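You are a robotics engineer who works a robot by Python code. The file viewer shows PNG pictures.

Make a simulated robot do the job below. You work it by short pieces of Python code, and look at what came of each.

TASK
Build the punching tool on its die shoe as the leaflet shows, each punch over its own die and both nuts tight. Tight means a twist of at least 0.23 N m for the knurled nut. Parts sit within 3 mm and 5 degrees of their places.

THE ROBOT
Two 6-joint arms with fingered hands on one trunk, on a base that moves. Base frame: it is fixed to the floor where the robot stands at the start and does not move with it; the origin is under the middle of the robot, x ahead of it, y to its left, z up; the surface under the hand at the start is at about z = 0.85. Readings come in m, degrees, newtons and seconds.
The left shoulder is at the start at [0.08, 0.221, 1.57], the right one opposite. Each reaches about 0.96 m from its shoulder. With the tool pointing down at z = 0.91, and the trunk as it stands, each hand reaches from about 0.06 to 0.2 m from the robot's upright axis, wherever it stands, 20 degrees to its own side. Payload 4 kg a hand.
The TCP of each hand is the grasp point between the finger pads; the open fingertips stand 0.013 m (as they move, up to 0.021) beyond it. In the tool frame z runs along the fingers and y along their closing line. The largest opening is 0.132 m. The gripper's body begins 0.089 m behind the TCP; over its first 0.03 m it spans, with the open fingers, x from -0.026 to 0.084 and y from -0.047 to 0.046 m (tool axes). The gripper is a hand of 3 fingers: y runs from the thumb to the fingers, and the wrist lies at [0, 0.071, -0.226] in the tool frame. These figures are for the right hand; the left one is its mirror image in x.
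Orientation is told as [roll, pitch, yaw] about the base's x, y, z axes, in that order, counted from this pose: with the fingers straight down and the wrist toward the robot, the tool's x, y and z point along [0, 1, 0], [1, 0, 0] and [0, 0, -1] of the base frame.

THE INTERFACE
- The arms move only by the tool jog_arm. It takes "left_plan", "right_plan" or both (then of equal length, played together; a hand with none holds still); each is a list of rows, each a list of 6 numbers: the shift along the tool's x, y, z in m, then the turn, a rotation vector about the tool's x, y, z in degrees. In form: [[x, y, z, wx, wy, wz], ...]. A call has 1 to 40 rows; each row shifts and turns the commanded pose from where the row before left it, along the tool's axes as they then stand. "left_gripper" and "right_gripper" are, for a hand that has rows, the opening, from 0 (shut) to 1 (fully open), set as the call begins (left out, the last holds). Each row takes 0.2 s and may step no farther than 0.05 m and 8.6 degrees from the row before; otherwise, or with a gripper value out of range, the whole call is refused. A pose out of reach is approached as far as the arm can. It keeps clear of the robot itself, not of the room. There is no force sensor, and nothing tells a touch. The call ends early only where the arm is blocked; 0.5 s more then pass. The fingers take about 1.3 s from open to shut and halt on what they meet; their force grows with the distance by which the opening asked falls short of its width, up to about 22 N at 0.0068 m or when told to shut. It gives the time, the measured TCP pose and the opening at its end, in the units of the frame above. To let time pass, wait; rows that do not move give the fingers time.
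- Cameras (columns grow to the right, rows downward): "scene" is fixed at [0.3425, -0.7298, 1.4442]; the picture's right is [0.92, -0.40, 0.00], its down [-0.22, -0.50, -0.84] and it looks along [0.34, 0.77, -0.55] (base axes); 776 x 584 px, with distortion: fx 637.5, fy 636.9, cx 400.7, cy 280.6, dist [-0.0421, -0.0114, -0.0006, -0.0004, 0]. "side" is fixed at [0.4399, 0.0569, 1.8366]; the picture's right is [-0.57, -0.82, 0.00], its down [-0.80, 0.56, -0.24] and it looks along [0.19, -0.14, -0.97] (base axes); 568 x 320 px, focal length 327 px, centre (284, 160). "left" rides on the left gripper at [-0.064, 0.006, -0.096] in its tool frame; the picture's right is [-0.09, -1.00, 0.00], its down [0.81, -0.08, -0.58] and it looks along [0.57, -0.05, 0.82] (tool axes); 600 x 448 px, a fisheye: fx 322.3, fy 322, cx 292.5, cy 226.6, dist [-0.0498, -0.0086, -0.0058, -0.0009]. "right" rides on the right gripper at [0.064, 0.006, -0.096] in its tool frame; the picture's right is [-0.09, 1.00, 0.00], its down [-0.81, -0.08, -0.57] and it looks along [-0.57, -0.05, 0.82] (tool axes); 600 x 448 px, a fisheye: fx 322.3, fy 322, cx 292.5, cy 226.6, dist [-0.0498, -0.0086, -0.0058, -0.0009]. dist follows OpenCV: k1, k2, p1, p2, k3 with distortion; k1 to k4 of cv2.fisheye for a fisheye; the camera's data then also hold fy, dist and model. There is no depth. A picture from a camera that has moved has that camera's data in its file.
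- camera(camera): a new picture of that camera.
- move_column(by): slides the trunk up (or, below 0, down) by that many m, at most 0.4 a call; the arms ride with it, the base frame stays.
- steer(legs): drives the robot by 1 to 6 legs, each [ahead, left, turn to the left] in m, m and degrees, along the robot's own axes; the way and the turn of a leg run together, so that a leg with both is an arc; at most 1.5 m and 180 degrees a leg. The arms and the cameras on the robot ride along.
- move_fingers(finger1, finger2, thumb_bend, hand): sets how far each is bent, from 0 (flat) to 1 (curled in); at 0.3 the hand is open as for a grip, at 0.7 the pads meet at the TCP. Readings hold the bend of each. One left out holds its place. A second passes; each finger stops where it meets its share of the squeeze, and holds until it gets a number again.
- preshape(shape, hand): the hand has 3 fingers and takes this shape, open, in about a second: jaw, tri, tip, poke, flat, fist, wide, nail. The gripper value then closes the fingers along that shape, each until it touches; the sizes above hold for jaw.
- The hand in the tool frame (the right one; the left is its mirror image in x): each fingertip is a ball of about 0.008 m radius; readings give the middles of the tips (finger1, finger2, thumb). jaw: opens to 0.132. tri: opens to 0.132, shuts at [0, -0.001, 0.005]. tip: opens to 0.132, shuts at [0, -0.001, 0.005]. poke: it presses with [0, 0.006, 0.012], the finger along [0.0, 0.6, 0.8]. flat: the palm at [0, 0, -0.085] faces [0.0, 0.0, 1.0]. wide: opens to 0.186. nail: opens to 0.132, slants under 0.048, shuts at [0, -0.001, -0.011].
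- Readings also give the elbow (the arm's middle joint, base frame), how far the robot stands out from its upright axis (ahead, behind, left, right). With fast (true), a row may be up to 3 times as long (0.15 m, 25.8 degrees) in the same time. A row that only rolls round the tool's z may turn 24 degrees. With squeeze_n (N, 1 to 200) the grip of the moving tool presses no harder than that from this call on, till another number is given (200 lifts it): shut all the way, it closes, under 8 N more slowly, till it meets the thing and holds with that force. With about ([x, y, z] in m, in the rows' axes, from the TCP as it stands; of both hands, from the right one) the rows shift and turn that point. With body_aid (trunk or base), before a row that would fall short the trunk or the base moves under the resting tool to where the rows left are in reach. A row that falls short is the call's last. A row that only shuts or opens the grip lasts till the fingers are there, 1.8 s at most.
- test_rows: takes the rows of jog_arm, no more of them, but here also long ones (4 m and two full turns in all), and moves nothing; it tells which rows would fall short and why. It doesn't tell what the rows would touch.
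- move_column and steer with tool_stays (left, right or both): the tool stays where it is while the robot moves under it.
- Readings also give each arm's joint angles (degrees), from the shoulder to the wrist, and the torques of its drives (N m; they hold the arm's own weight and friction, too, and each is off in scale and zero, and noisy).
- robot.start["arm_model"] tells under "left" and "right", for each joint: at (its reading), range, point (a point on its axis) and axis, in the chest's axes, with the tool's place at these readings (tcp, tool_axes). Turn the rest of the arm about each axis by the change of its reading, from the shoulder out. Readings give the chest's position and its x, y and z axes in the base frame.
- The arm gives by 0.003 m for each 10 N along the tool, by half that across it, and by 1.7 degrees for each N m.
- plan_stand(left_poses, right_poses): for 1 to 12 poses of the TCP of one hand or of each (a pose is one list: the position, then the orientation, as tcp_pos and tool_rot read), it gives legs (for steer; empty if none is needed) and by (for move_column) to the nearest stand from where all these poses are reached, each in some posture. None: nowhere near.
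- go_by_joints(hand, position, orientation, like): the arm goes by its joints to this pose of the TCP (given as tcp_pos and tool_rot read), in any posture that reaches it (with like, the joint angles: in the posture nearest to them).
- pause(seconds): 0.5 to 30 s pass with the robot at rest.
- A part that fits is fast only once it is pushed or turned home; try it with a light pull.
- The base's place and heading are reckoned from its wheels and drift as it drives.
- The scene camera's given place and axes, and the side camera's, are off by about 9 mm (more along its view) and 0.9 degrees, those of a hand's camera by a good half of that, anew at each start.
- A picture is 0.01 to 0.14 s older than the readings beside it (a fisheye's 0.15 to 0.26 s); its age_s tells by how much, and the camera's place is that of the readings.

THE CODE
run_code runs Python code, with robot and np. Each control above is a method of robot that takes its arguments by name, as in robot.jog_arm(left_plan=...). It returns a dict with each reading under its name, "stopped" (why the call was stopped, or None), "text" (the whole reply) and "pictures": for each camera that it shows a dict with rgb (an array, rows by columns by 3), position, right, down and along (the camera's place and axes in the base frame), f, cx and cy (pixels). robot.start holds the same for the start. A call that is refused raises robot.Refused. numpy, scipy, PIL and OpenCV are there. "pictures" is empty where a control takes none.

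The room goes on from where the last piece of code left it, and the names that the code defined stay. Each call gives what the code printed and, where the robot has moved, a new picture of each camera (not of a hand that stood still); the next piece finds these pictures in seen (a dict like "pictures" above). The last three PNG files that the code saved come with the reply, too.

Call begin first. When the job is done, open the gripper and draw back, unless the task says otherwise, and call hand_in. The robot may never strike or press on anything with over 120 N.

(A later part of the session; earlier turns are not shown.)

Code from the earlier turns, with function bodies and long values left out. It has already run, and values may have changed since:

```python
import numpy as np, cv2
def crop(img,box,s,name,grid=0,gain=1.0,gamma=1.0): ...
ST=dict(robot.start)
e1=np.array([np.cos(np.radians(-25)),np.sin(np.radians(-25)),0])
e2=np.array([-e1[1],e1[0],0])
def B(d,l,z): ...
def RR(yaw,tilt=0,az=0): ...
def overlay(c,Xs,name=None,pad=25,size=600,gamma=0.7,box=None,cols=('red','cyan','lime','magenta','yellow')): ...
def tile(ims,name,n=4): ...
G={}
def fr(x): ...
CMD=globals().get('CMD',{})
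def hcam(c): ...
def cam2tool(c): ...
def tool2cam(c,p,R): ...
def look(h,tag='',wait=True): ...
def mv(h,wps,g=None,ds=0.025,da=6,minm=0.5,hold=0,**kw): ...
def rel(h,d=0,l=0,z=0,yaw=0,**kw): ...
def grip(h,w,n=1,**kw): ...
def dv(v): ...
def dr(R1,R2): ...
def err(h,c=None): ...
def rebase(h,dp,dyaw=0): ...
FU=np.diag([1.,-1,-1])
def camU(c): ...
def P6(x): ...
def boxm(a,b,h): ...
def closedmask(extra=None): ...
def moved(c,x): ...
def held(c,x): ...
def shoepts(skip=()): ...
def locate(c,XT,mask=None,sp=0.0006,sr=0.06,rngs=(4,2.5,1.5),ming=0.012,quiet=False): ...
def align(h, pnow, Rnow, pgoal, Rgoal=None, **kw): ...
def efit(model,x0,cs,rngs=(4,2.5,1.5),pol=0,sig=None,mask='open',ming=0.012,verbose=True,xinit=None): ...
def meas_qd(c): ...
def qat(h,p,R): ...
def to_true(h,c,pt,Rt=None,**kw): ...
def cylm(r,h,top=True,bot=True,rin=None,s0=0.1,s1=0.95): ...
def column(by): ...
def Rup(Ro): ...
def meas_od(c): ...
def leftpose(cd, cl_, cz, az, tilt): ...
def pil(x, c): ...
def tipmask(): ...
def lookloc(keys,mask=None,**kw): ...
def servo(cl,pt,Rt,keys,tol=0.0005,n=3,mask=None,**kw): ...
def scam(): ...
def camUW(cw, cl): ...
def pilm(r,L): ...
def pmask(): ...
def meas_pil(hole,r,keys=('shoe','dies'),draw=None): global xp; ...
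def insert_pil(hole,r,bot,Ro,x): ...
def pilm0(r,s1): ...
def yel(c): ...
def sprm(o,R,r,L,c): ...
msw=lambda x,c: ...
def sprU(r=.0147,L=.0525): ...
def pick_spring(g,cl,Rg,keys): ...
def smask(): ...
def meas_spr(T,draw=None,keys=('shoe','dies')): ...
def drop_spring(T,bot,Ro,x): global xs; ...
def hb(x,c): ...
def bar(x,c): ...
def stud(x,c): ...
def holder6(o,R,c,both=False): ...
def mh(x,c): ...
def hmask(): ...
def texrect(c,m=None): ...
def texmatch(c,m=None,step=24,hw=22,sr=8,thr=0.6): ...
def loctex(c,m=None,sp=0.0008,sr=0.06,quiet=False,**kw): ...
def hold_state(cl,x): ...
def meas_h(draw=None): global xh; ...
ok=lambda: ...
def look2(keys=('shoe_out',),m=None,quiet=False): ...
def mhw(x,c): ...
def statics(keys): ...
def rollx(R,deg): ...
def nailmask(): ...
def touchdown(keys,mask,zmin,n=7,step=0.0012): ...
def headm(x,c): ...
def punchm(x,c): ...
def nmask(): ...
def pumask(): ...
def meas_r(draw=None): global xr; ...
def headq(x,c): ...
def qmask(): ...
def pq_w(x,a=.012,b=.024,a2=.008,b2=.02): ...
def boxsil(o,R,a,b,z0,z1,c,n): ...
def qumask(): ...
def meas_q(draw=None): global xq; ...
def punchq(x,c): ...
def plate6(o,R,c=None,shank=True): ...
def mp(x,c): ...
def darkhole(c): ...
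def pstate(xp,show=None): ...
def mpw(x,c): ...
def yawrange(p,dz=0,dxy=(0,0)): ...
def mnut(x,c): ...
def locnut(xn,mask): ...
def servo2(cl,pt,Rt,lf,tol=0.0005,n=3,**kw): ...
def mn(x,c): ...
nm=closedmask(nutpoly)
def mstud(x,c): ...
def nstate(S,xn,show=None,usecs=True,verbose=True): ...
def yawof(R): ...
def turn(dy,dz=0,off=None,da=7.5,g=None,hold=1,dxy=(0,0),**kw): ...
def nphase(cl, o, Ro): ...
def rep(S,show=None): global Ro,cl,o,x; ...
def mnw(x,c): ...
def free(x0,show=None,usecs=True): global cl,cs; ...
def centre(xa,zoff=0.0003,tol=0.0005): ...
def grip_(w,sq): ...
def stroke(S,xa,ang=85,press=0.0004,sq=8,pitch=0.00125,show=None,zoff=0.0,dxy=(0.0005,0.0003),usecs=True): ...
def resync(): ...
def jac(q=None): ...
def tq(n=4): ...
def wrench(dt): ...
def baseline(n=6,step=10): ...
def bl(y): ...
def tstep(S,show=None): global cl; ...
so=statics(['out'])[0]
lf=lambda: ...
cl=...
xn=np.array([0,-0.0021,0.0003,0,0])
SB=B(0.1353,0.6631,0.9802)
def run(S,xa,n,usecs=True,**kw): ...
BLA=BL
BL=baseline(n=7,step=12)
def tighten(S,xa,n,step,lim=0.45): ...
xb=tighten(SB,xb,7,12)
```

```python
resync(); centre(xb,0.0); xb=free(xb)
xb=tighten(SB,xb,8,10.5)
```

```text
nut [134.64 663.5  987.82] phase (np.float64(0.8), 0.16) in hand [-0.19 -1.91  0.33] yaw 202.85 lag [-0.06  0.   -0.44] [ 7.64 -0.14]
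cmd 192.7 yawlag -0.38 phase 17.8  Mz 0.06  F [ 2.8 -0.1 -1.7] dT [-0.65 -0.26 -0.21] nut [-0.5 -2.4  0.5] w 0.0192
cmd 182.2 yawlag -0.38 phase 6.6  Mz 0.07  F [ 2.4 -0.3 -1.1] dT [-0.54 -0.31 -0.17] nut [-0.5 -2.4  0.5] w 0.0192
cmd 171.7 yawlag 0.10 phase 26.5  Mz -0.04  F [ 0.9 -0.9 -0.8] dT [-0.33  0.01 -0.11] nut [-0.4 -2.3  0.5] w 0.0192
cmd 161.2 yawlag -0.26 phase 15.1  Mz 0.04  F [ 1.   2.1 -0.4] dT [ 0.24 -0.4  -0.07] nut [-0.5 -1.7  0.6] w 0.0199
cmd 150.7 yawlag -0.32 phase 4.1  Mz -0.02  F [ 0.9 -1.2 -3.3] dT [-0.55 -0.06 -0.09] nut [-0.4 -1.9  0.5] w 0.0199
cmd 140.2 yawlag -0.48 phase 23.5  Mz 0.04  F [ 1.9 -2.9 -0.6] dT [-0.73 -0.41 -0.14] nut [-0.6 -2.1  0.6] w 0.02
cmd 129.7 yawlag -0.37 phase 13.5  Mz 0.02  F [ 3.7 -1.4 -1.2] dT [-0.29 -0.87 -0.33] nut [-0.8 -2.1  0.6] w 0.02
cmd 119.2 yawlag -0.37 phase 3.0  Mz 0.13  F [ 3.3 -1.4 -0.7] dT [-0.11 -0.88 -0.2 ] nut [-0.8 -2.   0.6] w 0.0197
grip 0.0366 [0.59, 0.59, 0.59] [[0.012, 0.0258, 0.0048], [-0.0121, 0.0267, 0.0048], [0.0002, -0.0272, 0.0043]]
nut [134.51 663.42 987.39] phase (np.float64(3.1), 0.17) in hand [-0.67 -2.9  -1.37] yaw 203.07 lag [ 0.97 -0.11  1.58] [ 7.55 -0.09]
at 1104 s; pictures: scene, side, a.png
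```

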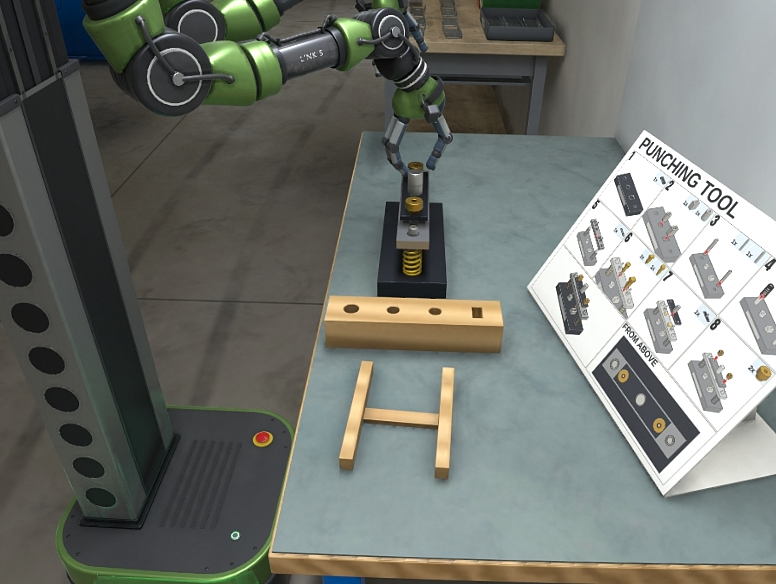

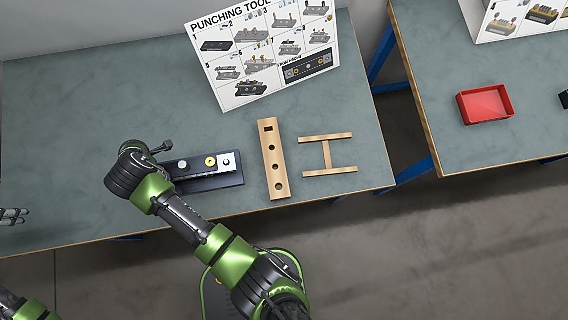

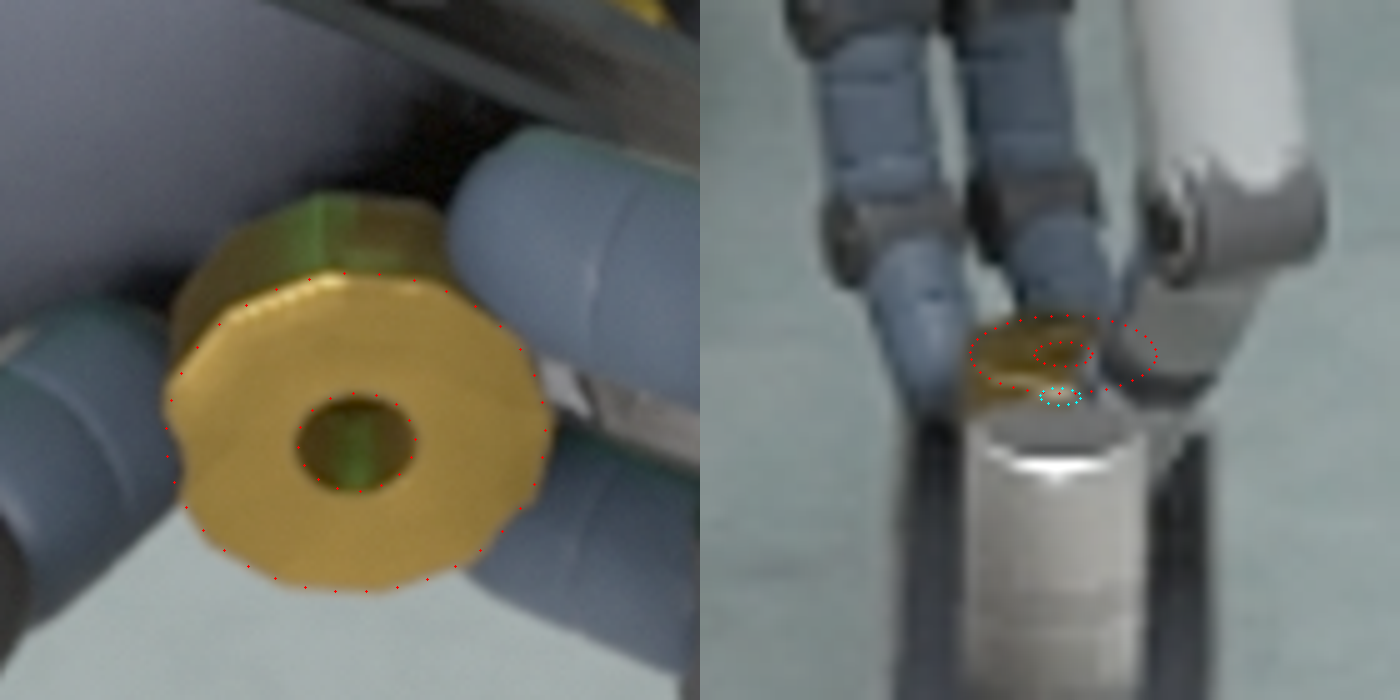

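```python
resync(); centre(xb,0.0); xb=free(xb)
xb=tighten(SB,xb,10,8.3)
```

```text
nut [134.48 663.4  987.32] phase (np.float64(3.1), 0.17) in hand [-0.28 -1.95 -0.71] yaw 203.04 lag [-0.06 -0.34  0.64] [ 7.27 -0.11]
cmd 194.9 yawlag -0.18 phase 23.3  Mz -0.09  F [-1.   1.5 -0.8] dT [ 0.41 -0.11  0.03] nut [-0.7 -2.3  0.7] w 0.0209
cmd 186.6 yawlag -0.07 phase 16.1  Mz -0.00  F [-0.3 -0.1  0. ] dT [0.03 0.06 0.02] nut [-0.7 -2.3  0.7] w 0.0208
cmd 178.3 yawlag -0.29 phase 7.0  Mz 0.05  F [-0.2  2.6  1.5] dT [ 0.52 -0.43  0.05] nut [-0.7 -2.1  0.7] w 0.0202
cmd 170.0 yawlag -0.28 phase 29.1  Mz 0.13  F [ 0.  -0.   0.2] dT [ 0.03 -0.07  0.1 ] nut [-0.5 -2.2  0.7] w 0.0202
cmd 161.7 yawlag -0.21 phase 21.5  Mz 0.02  F [ 1.7  2.8 -1.2] dT [ 0.31 -0.55 -0.13] nut [-0.6 -2.1  0.7] w 0.0203
cmd 153.4 yawlag -0.24 phase 13.3  Mz 0.10  F [1.6 1.8 0. ] dT [ 0.27 -0.51 -0.07] nut [-0.6 -2.1  0.7] w 0.0203
cmd 145.1 yawlag -0.22 phase 5.5  Mz 0.10  F [ 3.9  0.8 -0.4] dT [-0.02 -0.92 -0.27] nut [-0.8 -2.3  0.7] w 0.0203
cmd 136.8 yawlag -0.09 phase 29.4  Mz 0.12  F [ 3.3 -0.1 -0.2] dT [-0.04 -0.81 -0.21] nut [-0.9 -2.4  0.7] w 0.0202
cmd 128.5 yawlag 0.18 phase 21.9  Mz 0.09  F [ 3.1  1.2 -0.7] dT [ 0.31 -0.7  -0.21] nut [-1.  -2.4  0.7] w 0.0202
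cmd 120.2 yawlag 0.10 phase 16.4  Mz 0.14  F [ 2.9  1.6 -0.3] dT [ 0.5  -0.63 -0.15] nut [-1.6 -2.4  0.8] w 0.0203
grip 0.0354 [0.59, 0.59, 0.59] [[0.0116, 0.0261, 0.0046], [-0.0114, 0.0257, 0.0058], [0.0002, -0.0269, 0.0033]]
nut [134.05 662.99 987.35] phase (np.float64(17.0), 0.15) in hand [ 0.24 -2.31  0.46] yaw 203.10 lag [-0.34 -0.1   0.44] [ 7.46 -0.15]
at 1142 s; pictures: scene, side, a.png
```

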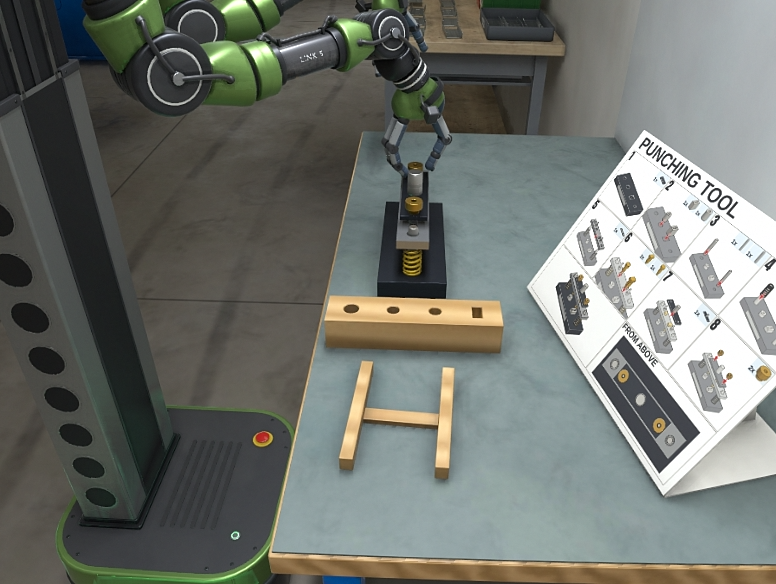

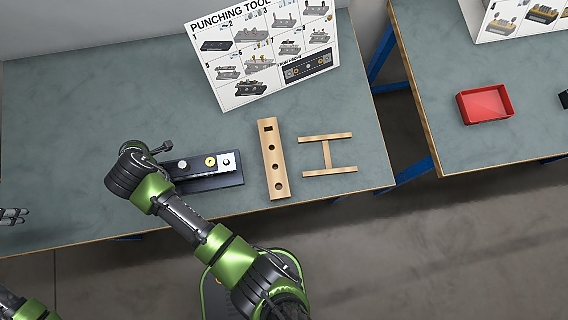

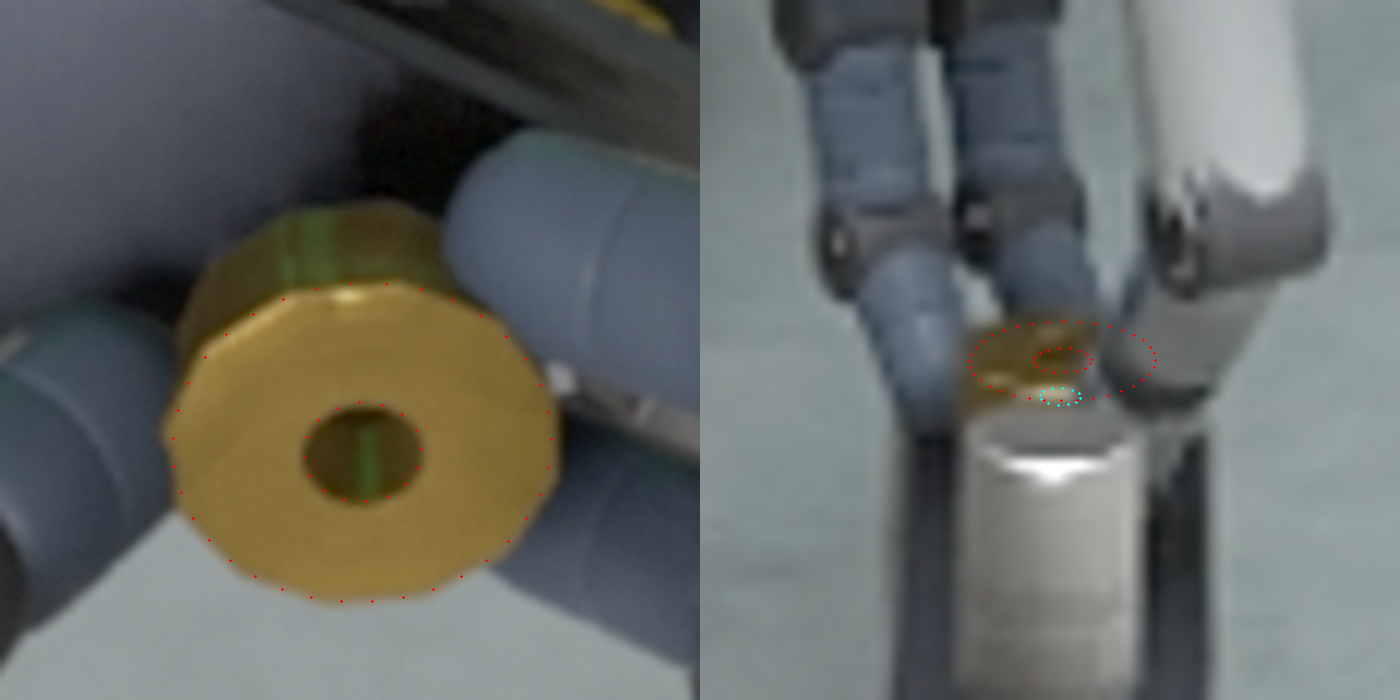

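```python
def tighten(S,xa,n,step,lim=0.45):
    resync(); centre(xa,0.0003)
    grip_(0.0,8); grip_(0.0,200)
    tot=0; F=np.zeros(3); hist=[]
    for k in range(n):
        Fw=CMD['right'][1]@F; sh=-Fw*0.00013
        turn(-step,hold=0,dz=-0.00125*step/360+sh[2]*0.7,dxy=(sh@e1,sh@e2)); tot+=step; w,ph=tstep(S,'a.png'); F=w[:3]; hist.append(w[5])
        if len(hist)>1 and (hist[-1]+hist[-2])/2>lim: break
    grip('right',0.036,1)
    turn(tot,hold=1,dz=0.0003); return free(xa)
SB=B(0.1343,0.6631,0.9802)
xb=tighten(SB,xb,12,7)
```

```text
cmd 196.2 yawlag 0.16 phase 16.4  Mz 0.11  F [-0.6  2.5 -3.5] dT [ 0.24 -0.27  0.14] nut [-0.2 -2.6  0.4] w 0.0195
cmd 189.2 yawlag 0.17 phase 13.8  Mz 0.16  F [ 0.2 -0.1 -4.3] dT [-0.2   0.15  0.1 ] nut [-0.7 -2.5  0.5] w 0.0192
cmd 182.2 yawlag 0.10 phase 6.7  Mz 0.24  F [-1.  -0.5 -3. ] dT [-0.06  0.28  0.28] nut [-0.8 -2.4  0.5] w 0.0189
cmd 175.2 yawlag 0.17 phase 2.1  Mz 0.33  F [-1.3 -0.6 -3.3] dT [-0.09  0.28  0.38] nut [-1.  -2.4  0.5] w 0.0189
cmd 168.2 yawlag 0.30 phase 26.6  Mz 0.17  F [-0.7  0.4 -0.6] dT [0.08 0.02 0.2 ] nut [-1.4 -2.3  0.6] w 0.0189
cmd 161.2 yawlag 0.33 phase 21.9  Mz 0.33  F [-1.6 -0.7 -1. ] dT [-0.07  0.22  0.4 ] nut [-1.6 -2.3  0.6] w 0.0189
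cmd 154.2 yawlag 0.46 phase 16.4  Mz 0.32  F [-0.5  1.8 -0.1] dT [ 0.4  -0.19  0.29] nut [-1.9 -2.2  0.6] w 0.0188
cmd 147.2 yawlag 0.73 phase 11.3  Mz 0.31  F [-1.5  0.8 -1. ] dT [0.18 0.1  0.37] nut [-2.  -2.3  0.6] w 0.0188
cmd 140.2 yawlag 0.49 phase 5.9  Mz 0.41  F [-2.6  1.7 -0.9] dT [0.37 0.29 0.55] nut [-2.3 -2.3  0.7] w 0.0193
cmd 133.2 yawlag 0.64 phase 0.4  Mz 0.31  F [-0.8  0.8 -1.4] dT [ 0.08 -0.02  0.31] nut [-2.7 -2.6  0.7] w 0.0191
cmd 126.2 yawlag 0.76 phase 25.1  Mz 0.42  F [-0.8  0.3  0.1] dT [ 0.04 -0.1   0.39] nut [-2.7 -2.6  0.7] w 0.0191
cmd 119.2 yawlag 0.65 phase 18.7  Mz 0.43  F [-1.6  0.4  2. ] dT [0.18 0.13 0.48] nut [-2.6 -2.8  0.6] w 0.0194
grip 0.0361 [0.59, 0.59, 0.59] [[0.0121, 0.0258, 0.0052], [-0.0123, 0.0261, 0.0053], [0.0009, -0.0273, 0.005]]
nut [134.37 663.06 987.58] phase (np.float64(21.8), 0.15) in hand [-0.86 -1.75  3.27] yaw 203.21 lag [ 0.12  0.39 -0.86] [ 7.59 -0.07]
at 1183 s; pictures: scene, side, a.png
```

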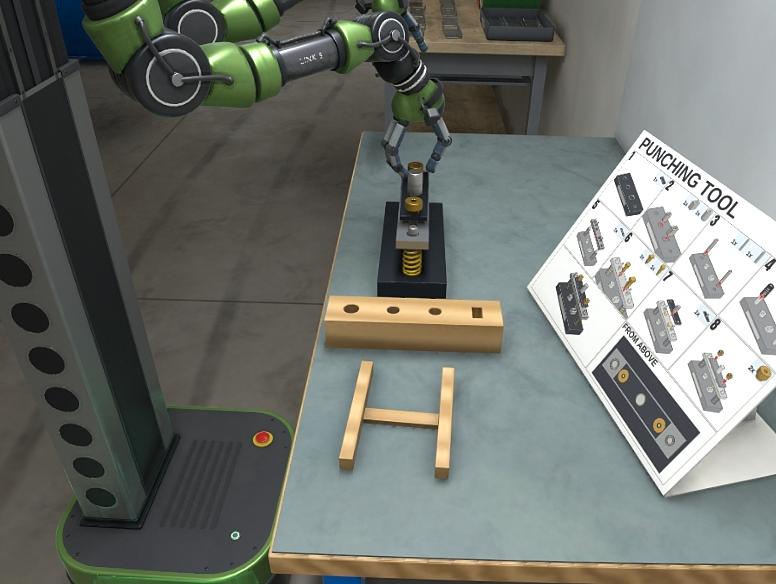

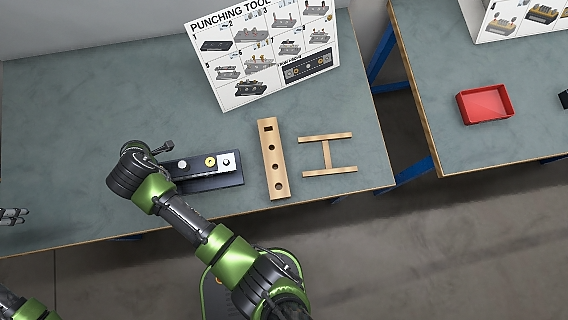

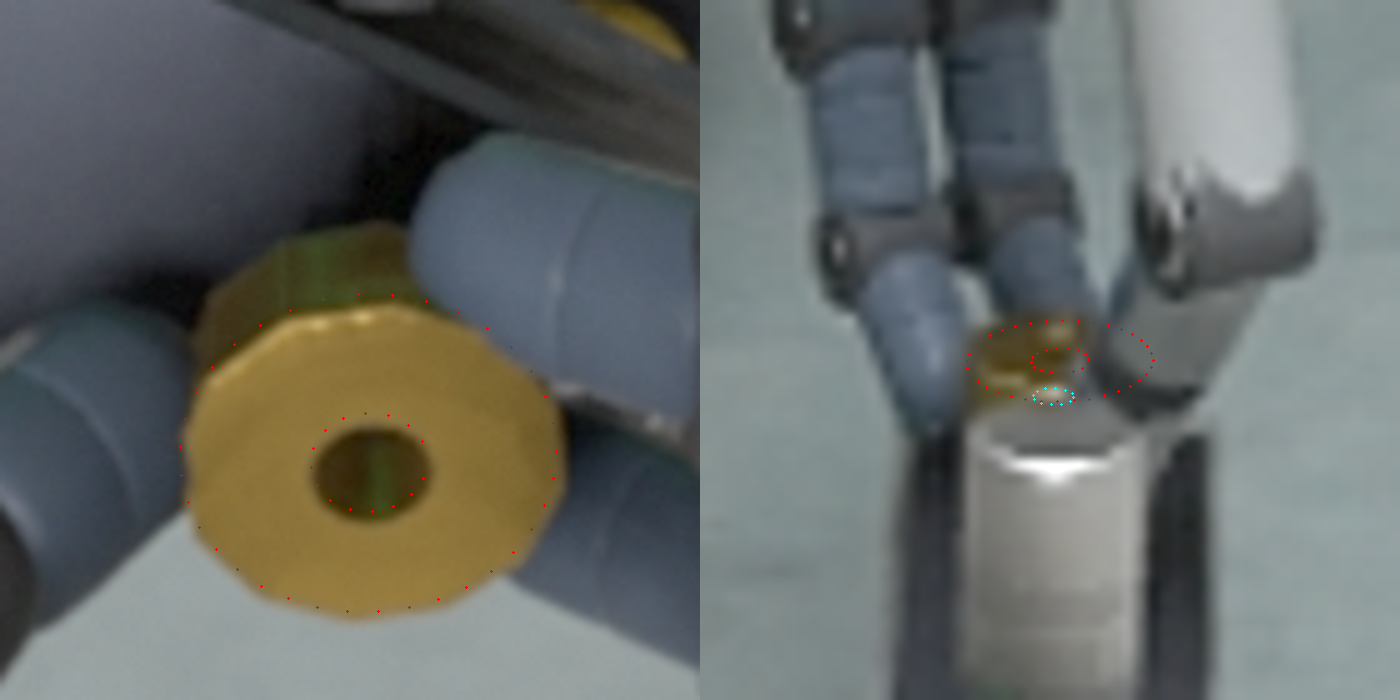

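```python
resync(); centre(xb,0.0); turn(-12,hold=1); xb=free(xb)
def verify(S,xa,n,step,lim=0.46):
    resync(); centre(xa,0.0003)
    grip_(0.0,8); grip_(0.0,200)
    tot=0; F=np.zeros(3); hist=[]; w,ph=tstep(S)
    for k in range(n):
        Fw=CMD['right'][1]@F; sh=-Fw*0.0001
        turn(-step,hold=0,dxy=(sh@e1,sh@e2)); tot+=step; w,ph=tstep(S,'a.png'); F=w[:3]; hist.append(w[5])
        if len(hist)>1 and (hist[-1]+hist[-2])/2>lim: break
    grip('right',0.036,1)
    turn(tot,hold=1,dz=0.0005); return free(xa)
xb=verify(SB,xb,10,3.5)
```

```text
nut [134.53 663.22 987.32] phase (np.float64(21.4), 0.16) in hand [ 0.35 -1.94 -0.87] yaw 191.06 lag [-0.05  0.47  0.61] [ 7.91 -0.3 ]
cmd 191.2 yawlag -0.30 phase 20.4  Mz -0.05  F [-0.7  1.8 -2.4] dT [ 0.27 -0.08  0.03] nut [ 0.1 -2.6  0.4] w 0.0203
cmd 187.7 yawlag -0.08 phase 20.7  Mz 0.11  F [-0.5 -0.6  0.5] dT [0.   0.1  0.13] nut [ 0.1 -2.5  0.4] w 0.0202
cmd 184.2 yawlag 0.10 phase 21.4  Mz 0.14  F [-0.2  2.5 -0.7] dT [ 0.34 -0.39  0.13] nut [-0.1 -2.7  0.4] w 0.0194
cmd 180.7 yawlag 0.14 phase 22.0  Mz 0.30  F [-1.2  0.1 -0.8] dT [0.09 0.08 0.34] nut [-0.5 -2.7  0.4] w 0.0195
cmd 177.2 yawlag 0.56 phase 21.3  Mz 0.32  F [-1.5  2.   0.1] dT [ 0.55 -0.17  0.39] nut [-0.8 -2.5  0.5] w 0.0194
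cmd 173.7 yawlag 0.56 phase 20.8  Mz 0.26  F [-1.8 -0.1 -0.9] dT [0.17 0.26 0.37] nut [-1.4 -2.5  0.5] w 0.0194
cmd 170.2 yawlag 0.55 phase 21.1  Mz 0.32  F [-2.6  0.5 -0.6] dT [0.38 0.28 0.48] nut [-1.8 -2.6  0.5] w 0.0194
cmd 166.7 yawlag 0.52 phase 20.5  Mz 0.45  F [-2.6  0.5 -1. ] dT [0.32 0.25 0.59] nut [-2.2 -2.8  0.5] w 0.0194
cmd 163.2 yawlag 0.48 phase 22.9  Mz 0.38  F [-3.7  0.5 -0.4] dT [0.43 0.49 0.63] nut [-2.4 -2.8  0.6] w 0.0194
cmd 159.7 yawlag -0.06 phase 18.4  Mz 0.09  F [-5.4 -0.9 -0.5] dT [0.27 1.13 0.57] nut [ 1.4 -2.7  0.2] w 0.0194
cmd 156.2 yawlag 0.18 phase 17.6  Mz 0.19  F [-4.5 -0.4 -1.7] dT [0.15 0.91 0.56] nut [ 1.  -2.7  0.2] w 0.0191
grip 0.0367 [0.59, 0.59, 0.59] [[0.012, 0.0271, 0.0051], [-0.0125, 0.0262, 0.0046], [0.0, -0.0269, 0.0037]]
nut [134.75 663.75 987.73] phase (np.float64(21.0), 0.17) in hand [-2.63 -1.61  0.33] yaw 191.22 lag [ 0.23 -0.23 -0.08] [ 7.65 -0.04]
at 1221 s; pictures: scene, right, side, a.png
```

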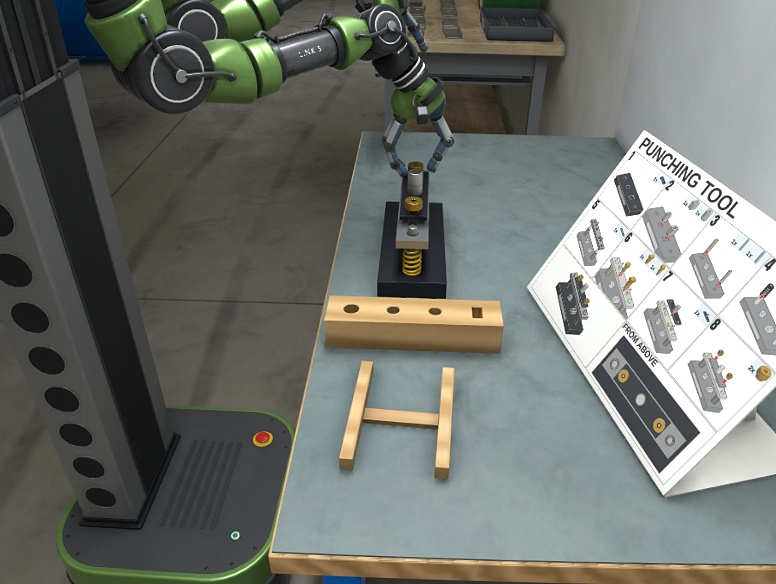

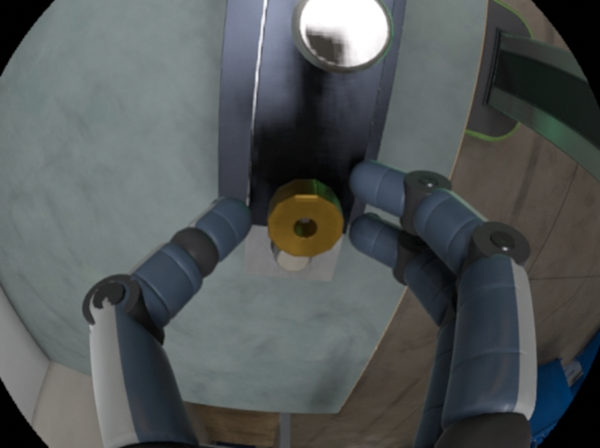

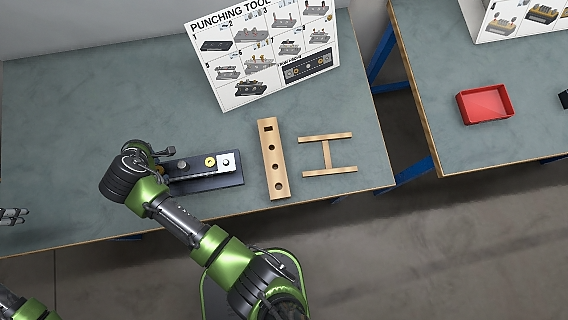

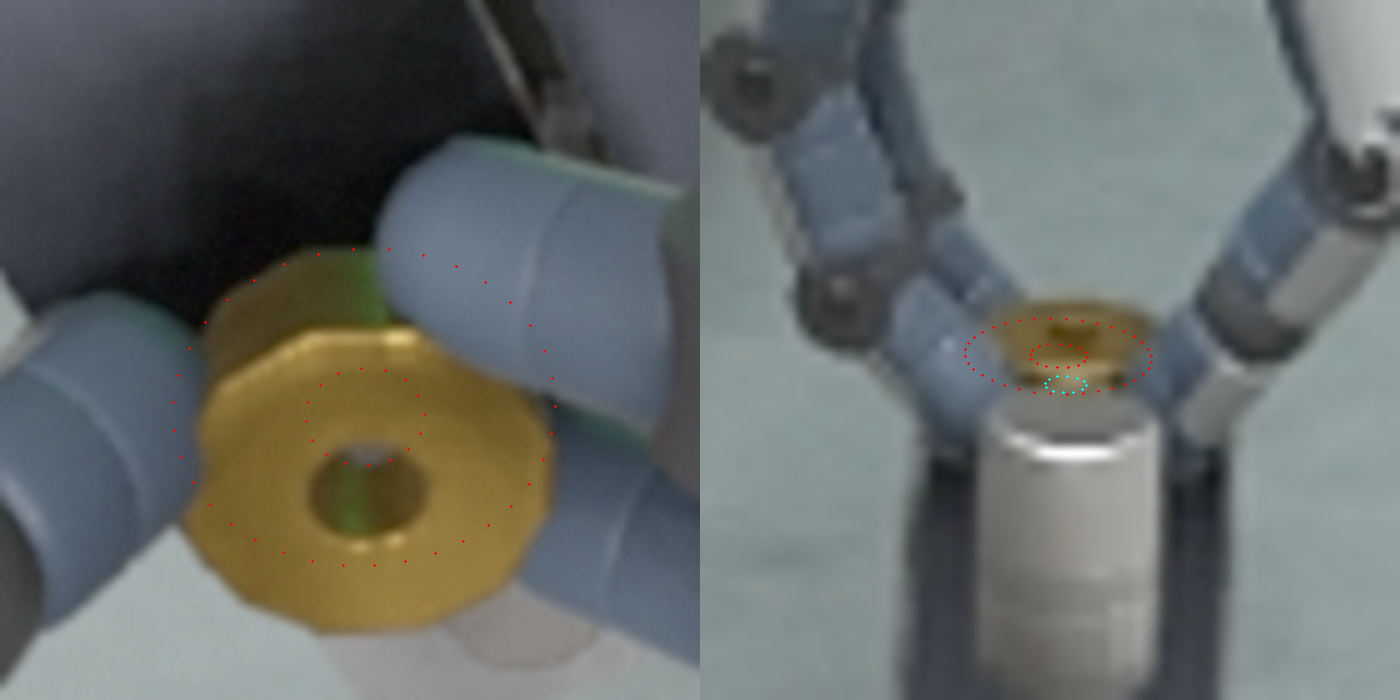

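```python
resync(); centre(xb,0.0)
rel('right',z=0.055,ds=0.012,hold=0)
mv('right',[(B(0.138,0.523,1.042),RR(186))],hold=1)
c=look('right'); tm=tipmask(); cl=loctex(c,tm); cs=scam(); resync()
x1=efit(mpw,G['TP'],[cl,cs],mask=[tm,None],sig=[.002,.002,.002,2,2,2]); print(G['TP'],x1)
xa=efit(mnw,[0.1357,0.5226,0.988],[yel(cl),yel(cs)],mask=None,sig=[.002,.002,.002]); print(xa,nphase(cl,B(*xa),None))
tile([overlay(cl,[mpw(x1,cl)[0],so,mnw(xa,cl)[0]],size=800),overlay(cs,[mpw(x1,cs)[0],so,mnw(xa,cs)[0]],size=800)],'a.png',2)
```

```text
loctex n 188 med px 0.1 shift [-0.28 -0.39 -0.33] [ 0.02  0.03 -0.06]
   n [124, 122] med 0.3
[ 0.136   0.5931  0.9683  0.0653  0.2526 89.9455] [ 0.1355  0.5938  0.9682  0.0731  0.0863 89.7766]
   n [68, 68] med 0.23
[0.1349 0.5237 0.9876] (np.float64(2.2), 0.15)
at 1226 s; pictures: scene, right, side, a.png
```

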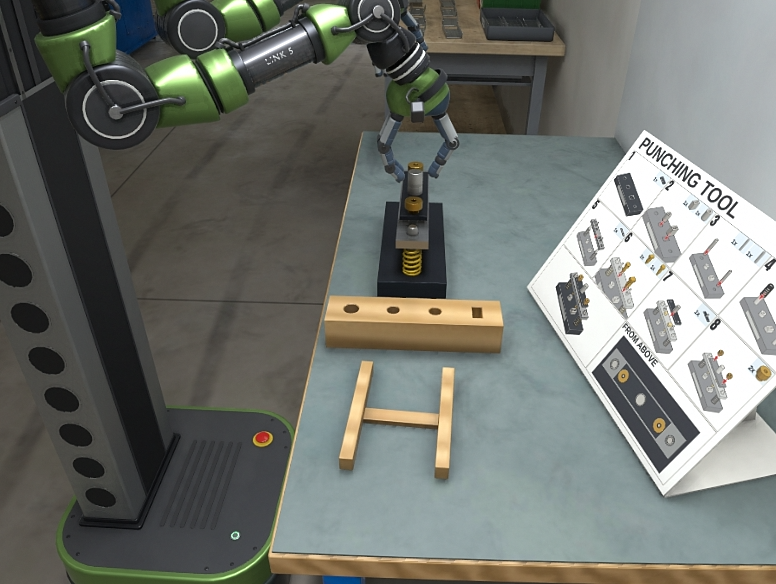

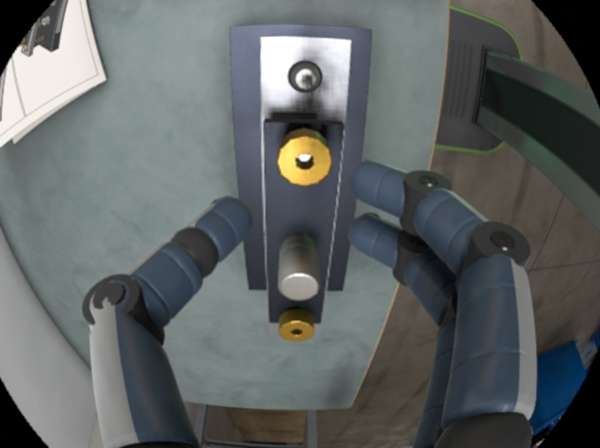

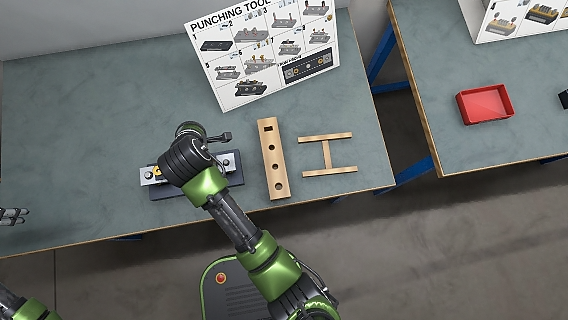

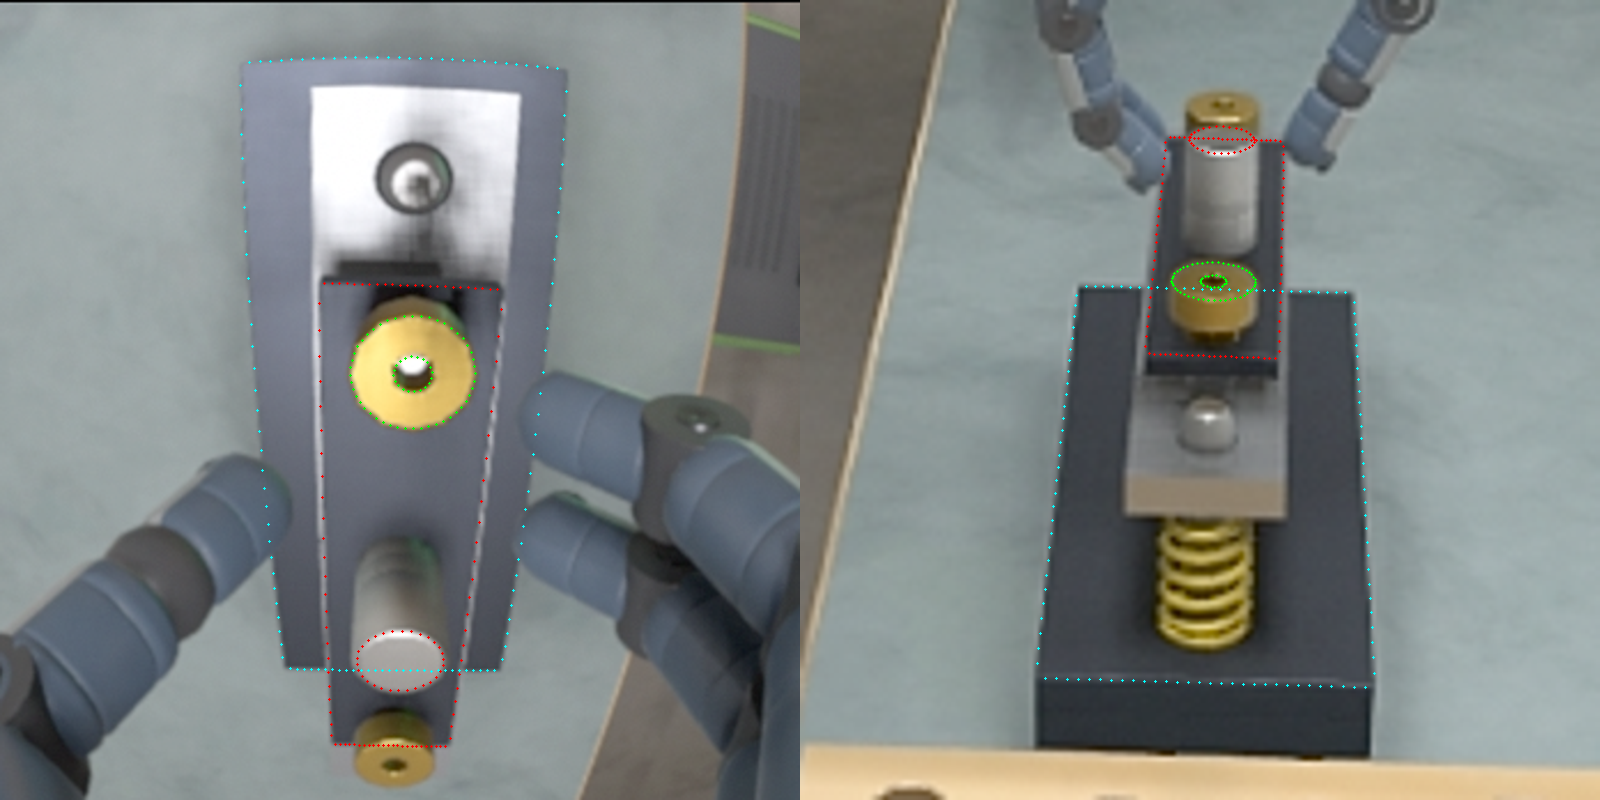

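```python
BL=BLA; SA=B(xa[0],xa[1],0.980); Rt=RR(188)
p,R=cam2tool(cl)
align('right',p,R,B(*xa)+[0,0,0.014]-Rt@FU@xn[:3],Rt,ds=0.012,hold=1)
xa=free(xa); resync(); centre(xa,0.0); xa=free(xa)
xa=verify(SA,xa,8,3.5,lim=0.33)
```

```text
nut [134.79 523.85 987.49] phase (np.float64(2.1), 0.15) in hand [  0.26  -1.67 -14.9 ] yaw 187.91 lag [-0.56  0.36  1.08] [ 7.94 -0.18]
nut [134.84 523.84 987.81] phase (np.float64(2.1), 0.16) in hand [-0.94 -1.68  0.04] yaw 187.89 lag [-0.24 -1.    0.27] [ 8.16 -0.04]
cmd 188.1 yawlag -0.39 phase 2.4  Mz -0.13  F [-0.2  0.  -3. ] dT [-0.02  0.24 -0.09] nut [-0.1 -1.9  0.4] w 0.0215
cmd 184.6 yawlag 0.13 phase 2.2  Mz 0.06  F [-0.1 -0.1 -1.3] dT [-0.05  0.06  0.05] nut [-0.2 -1.9  0.4] w 0.0215
cmd 181.1 yawlag 0.37 phase 1.9  Mz 0.07  F [ 0.3 -0.6 -0.8] dT [-0.17  0.11  0.03] nut [-0.3 -1.8  0.4] w 0.0215
cmd 177.6 yawlag 0.01 phase 1.6  Mz 0.17  F [-2.6 -1.9 -0.4] dT [0.25 0.64 0.37] nut [-0.6 -1.9  0.5] w 0.0212
cmd 174.1 yawlag 0.36 phase 1.4  Mz 0.22  F [-1.6 -0.8 -1.6] dT [0.12 0.35 0.32] nut [-1.  -1.7  0.5] w 0.0211
cmd 170.6 yawlag 0.34 phase 1.0  Mz 0.24  F [-3.1  0.3 -4. ] dT [0.4  0.53 0.47] nut [-1.2 -1.6  0.4] w 0.0212
cmd 167.1 yawlag 0.42 phase 1.3  Mz 0.39  F [-2.9  0.3 -3.3] dT [0.32 0.39 0.56] nut [-1.7 -1.8  0.5] w 0.0212
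cmd 163.6 yawlag 0.59 phase 1.6  Mz 0.46  F [-3.4 -1.1 -2.5] dT [0.14 0.61 0.67] nut [-2.2 -1.7  0.5] w 0.0208
grip 0.0362 [0.59, 0.59, 0.59] [[0.0117, 0.0261, 0.0051], [-0.0128, 0.0255, 0.0057], [0.0003, -0.0271, 0.0044]]
nut [134.8  523.75 987.86] phase (np.float64(1.8), 0.16) in hand [-1.06 -1.73  0.47] yaw 187.94 lag [ 0.16 -0.2  -0.63] [ 7.06 -0.13]
at 1255 s; pictures: scene, right, side, a.png
```

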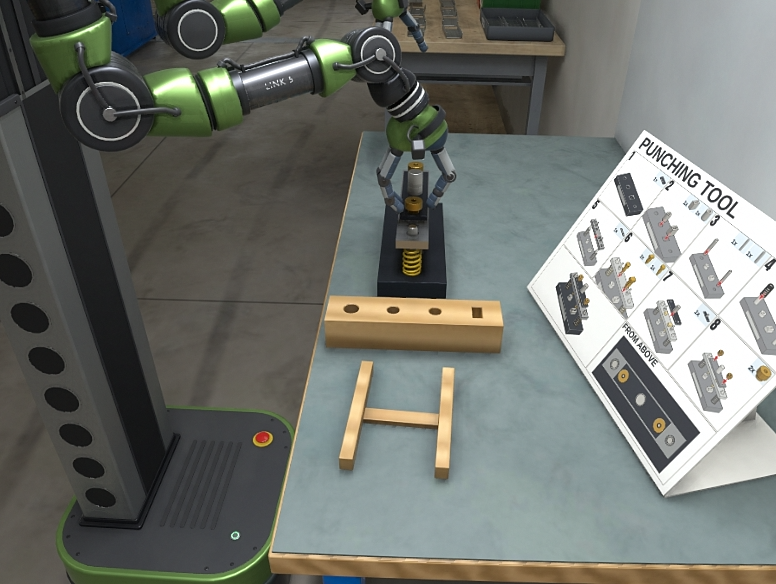

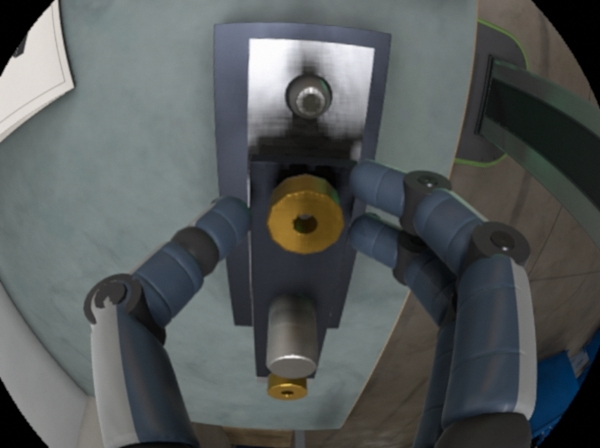

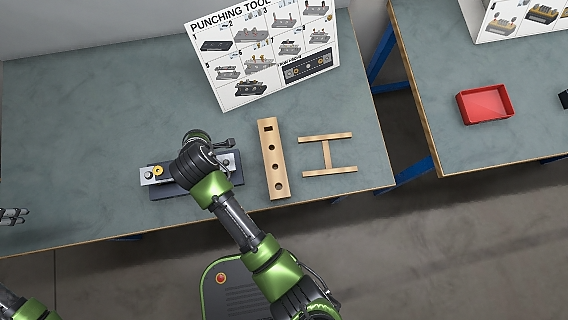

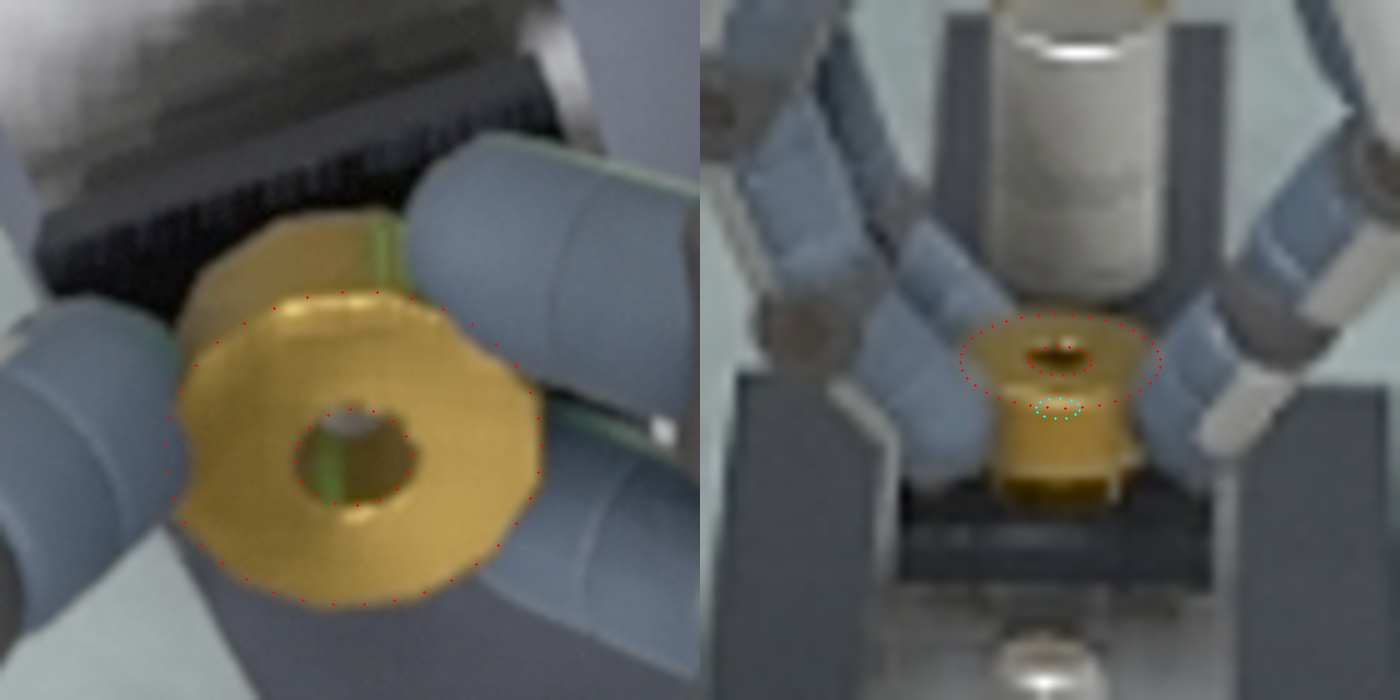

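```python
resync(); centre(xa,0.0); xa=free(xa)
goal=B(0.1360,0.5221,0.9878)
grip_(0.0,8); grip_(0.0,200)
def where():
    global cl
    c=look('right'); cl=loctex(c,nm,quiet=True); cs=scam()
    x=efit(mnw,xa,[yel(cl),yel(cs)],mask=None,sig=[.002,.002,.0002],rngs=(5,3,1.5),verbose=False)
    w=wrench(tq(2)-bl(yawof(CMD['right'][1]))); print(np.round(x*1000,2),'F',dv(CMD['right'][1]@w[:3]/1000),'Mz %.2f'%w[5],nphase(cl,B(*x),None)); return x,w
x,w=where()
for k in range(5):
    e=(goal-B(*x))[:2]
    if np.linalg.norm(e)<0.0004 or np.linalg.norm(w[:2])>12: break
    e=e*min(1,0.001/np.linalg.norm(e)); mv('right',[(CMD['right'][0]+np.r_[e,0],None)],hold=1); x,w=where()
grip('right',0.036,2)
xa=free(x,'a.png')
```

```text
nut [134.75 523.96 987.69] phase (np.float64(2.0), 0.18) in hand [ 0.78 -1.91 -0.11] yaw 187.91 lag [-0.34  0.96 -0.06] [ 8.18 -0.17]
[134.63 523.99 987.69] F [-1.92  0.65  1.85] Mz -0.15 (np.float64(2.8), 0.18)
[134.76 523.8  987.71] F [-0.45 -0.32  1.24] Mz -0.03 (np.float64(2.3), 0.17)
[134.83 523.93 987.69] F [ 1.61 -2.46  3.06] Mz -0.12 (np.float64(2.8), 0.16)
[134.98 523.87 987.69] F [ 2.27 -3.03  2.32] Mz -0.09 (np.float64(2.8), 0.17)
[135.59 522.75 987.72] F [ 1.85 -4.05  3.35] Mz -0.09 (np.float64(2.8), 0.16)
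[135.98 522.3  987.7 ] F [ 2.68 -4.66  0.85] Mz -0.12 (np.float64(3.1), 0.18)
grip 0.0369 [0.59, 0.59, 0.59] [[0.0118, 0.0257, 0.0049], [-0.0112, 0.0266, 0.0054], [-0.0005, -0.0267, 0.0045]]
nut [135.75 522.39 988.01] phase (np.float64(2.5), 0.18) in hand [-1.97 -3.21  0.88] yaw 187.89 lag [-0.31  0.82 -0.73] [ 7.92 -0.22]
at 1271 s; pictures: scene, right, side, a.png
```

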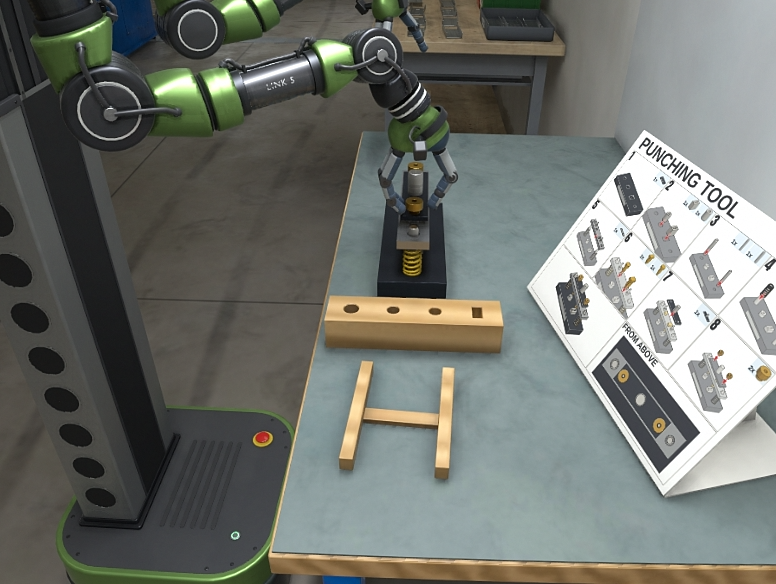

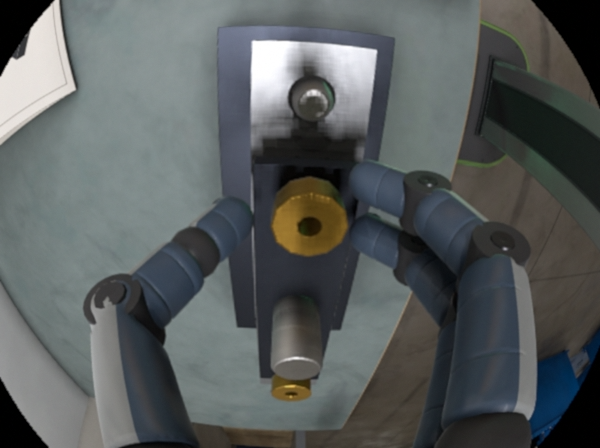

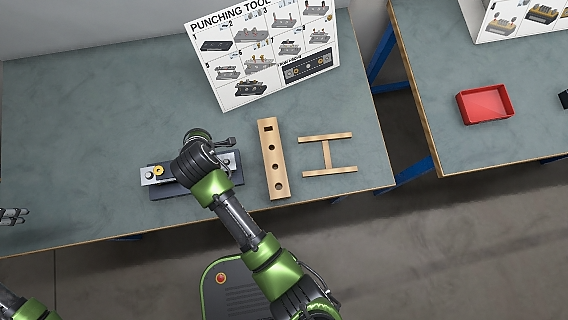

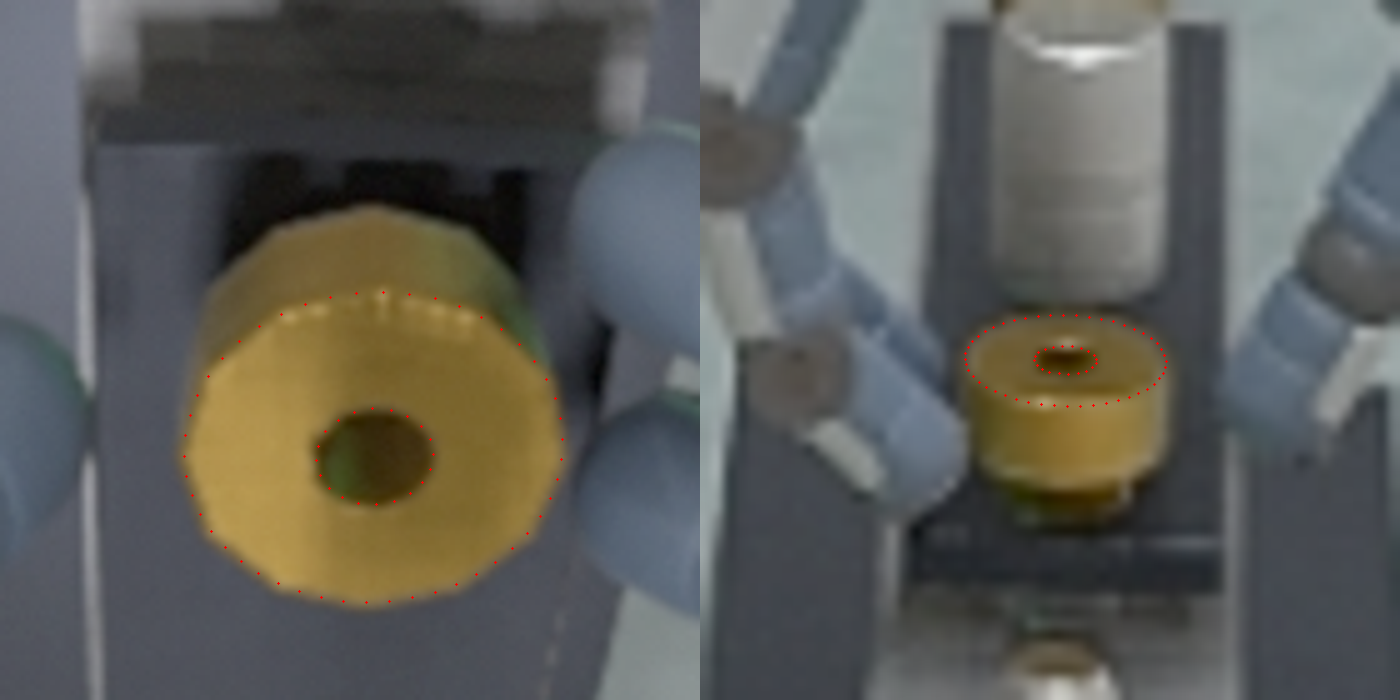

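```python
resync()
rel('right',z=0.06,ds=0.012,hold=0)
mv('right',[(B(0.135,0.54,1.07),RR(181))],g=0.09/0.132,hold=2)
c=look('right'); tm=tipmask(); ct=loctex(c,tm); cs=scam()
x1=efit(mpw,G['TP'],[ct,cs],mask=[tm,None],sig=[.002,.002,.002,2,2,2]); print('plate',x1)
for n0 in ([0.1358,0.5223,0.988],[0.1347,0.6622,0.988]):
    xx=efit(mnw,n0,[yel(ct),yel(cs)],mask=None,sig=[.002,.002,.002]); print('nut',xx,nphase(ct,B(*xx),None))
mv('right',[(B(0.02,0.58,1.07),RR(150)),(B(0.0,0.59,0.97),RR(122)),(B(0.0,0.592,0.905),RR(98))],ds=0.025,hold=1)
cf=look('right'); err('right',cf)
crop(ct,(170,20,430,350),3,'a.png',gamma=0.75); crop(cf,(90,230,520,448),3.4,'b.png',gamma=0.6)
```

```text
loctex n 238 med px 0.11 shift [-0.54  0.18  0.07] [0.01 0.06 0.  ]
   n [113, 124] med 0.29
plate [ 0.136   0.5911  0.9697 -0.1608  0.1775 90.1371]
   n [68, 68] med 0.22
nut [0.136  0.5222 0.9877] (np.float64(2.6), 0.15)
   n [68, 68] med 0.26
nut [0.135  0.6631 0.9868] (np.float64(20.0), 0.09)
right at [0.0013 0.5915 0.9046] meas-cmd mm [ 1.34 -0.48 -0.42] deg [ 0.17 -0.15 -0.19] q [ -51   11   73  -30 -110  -50] tq [ 0.08 11.53  6.47 -0.52 -0.18 -0.15]
at 1278 s; pictures: scene, right, side, a.png, b.png
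```

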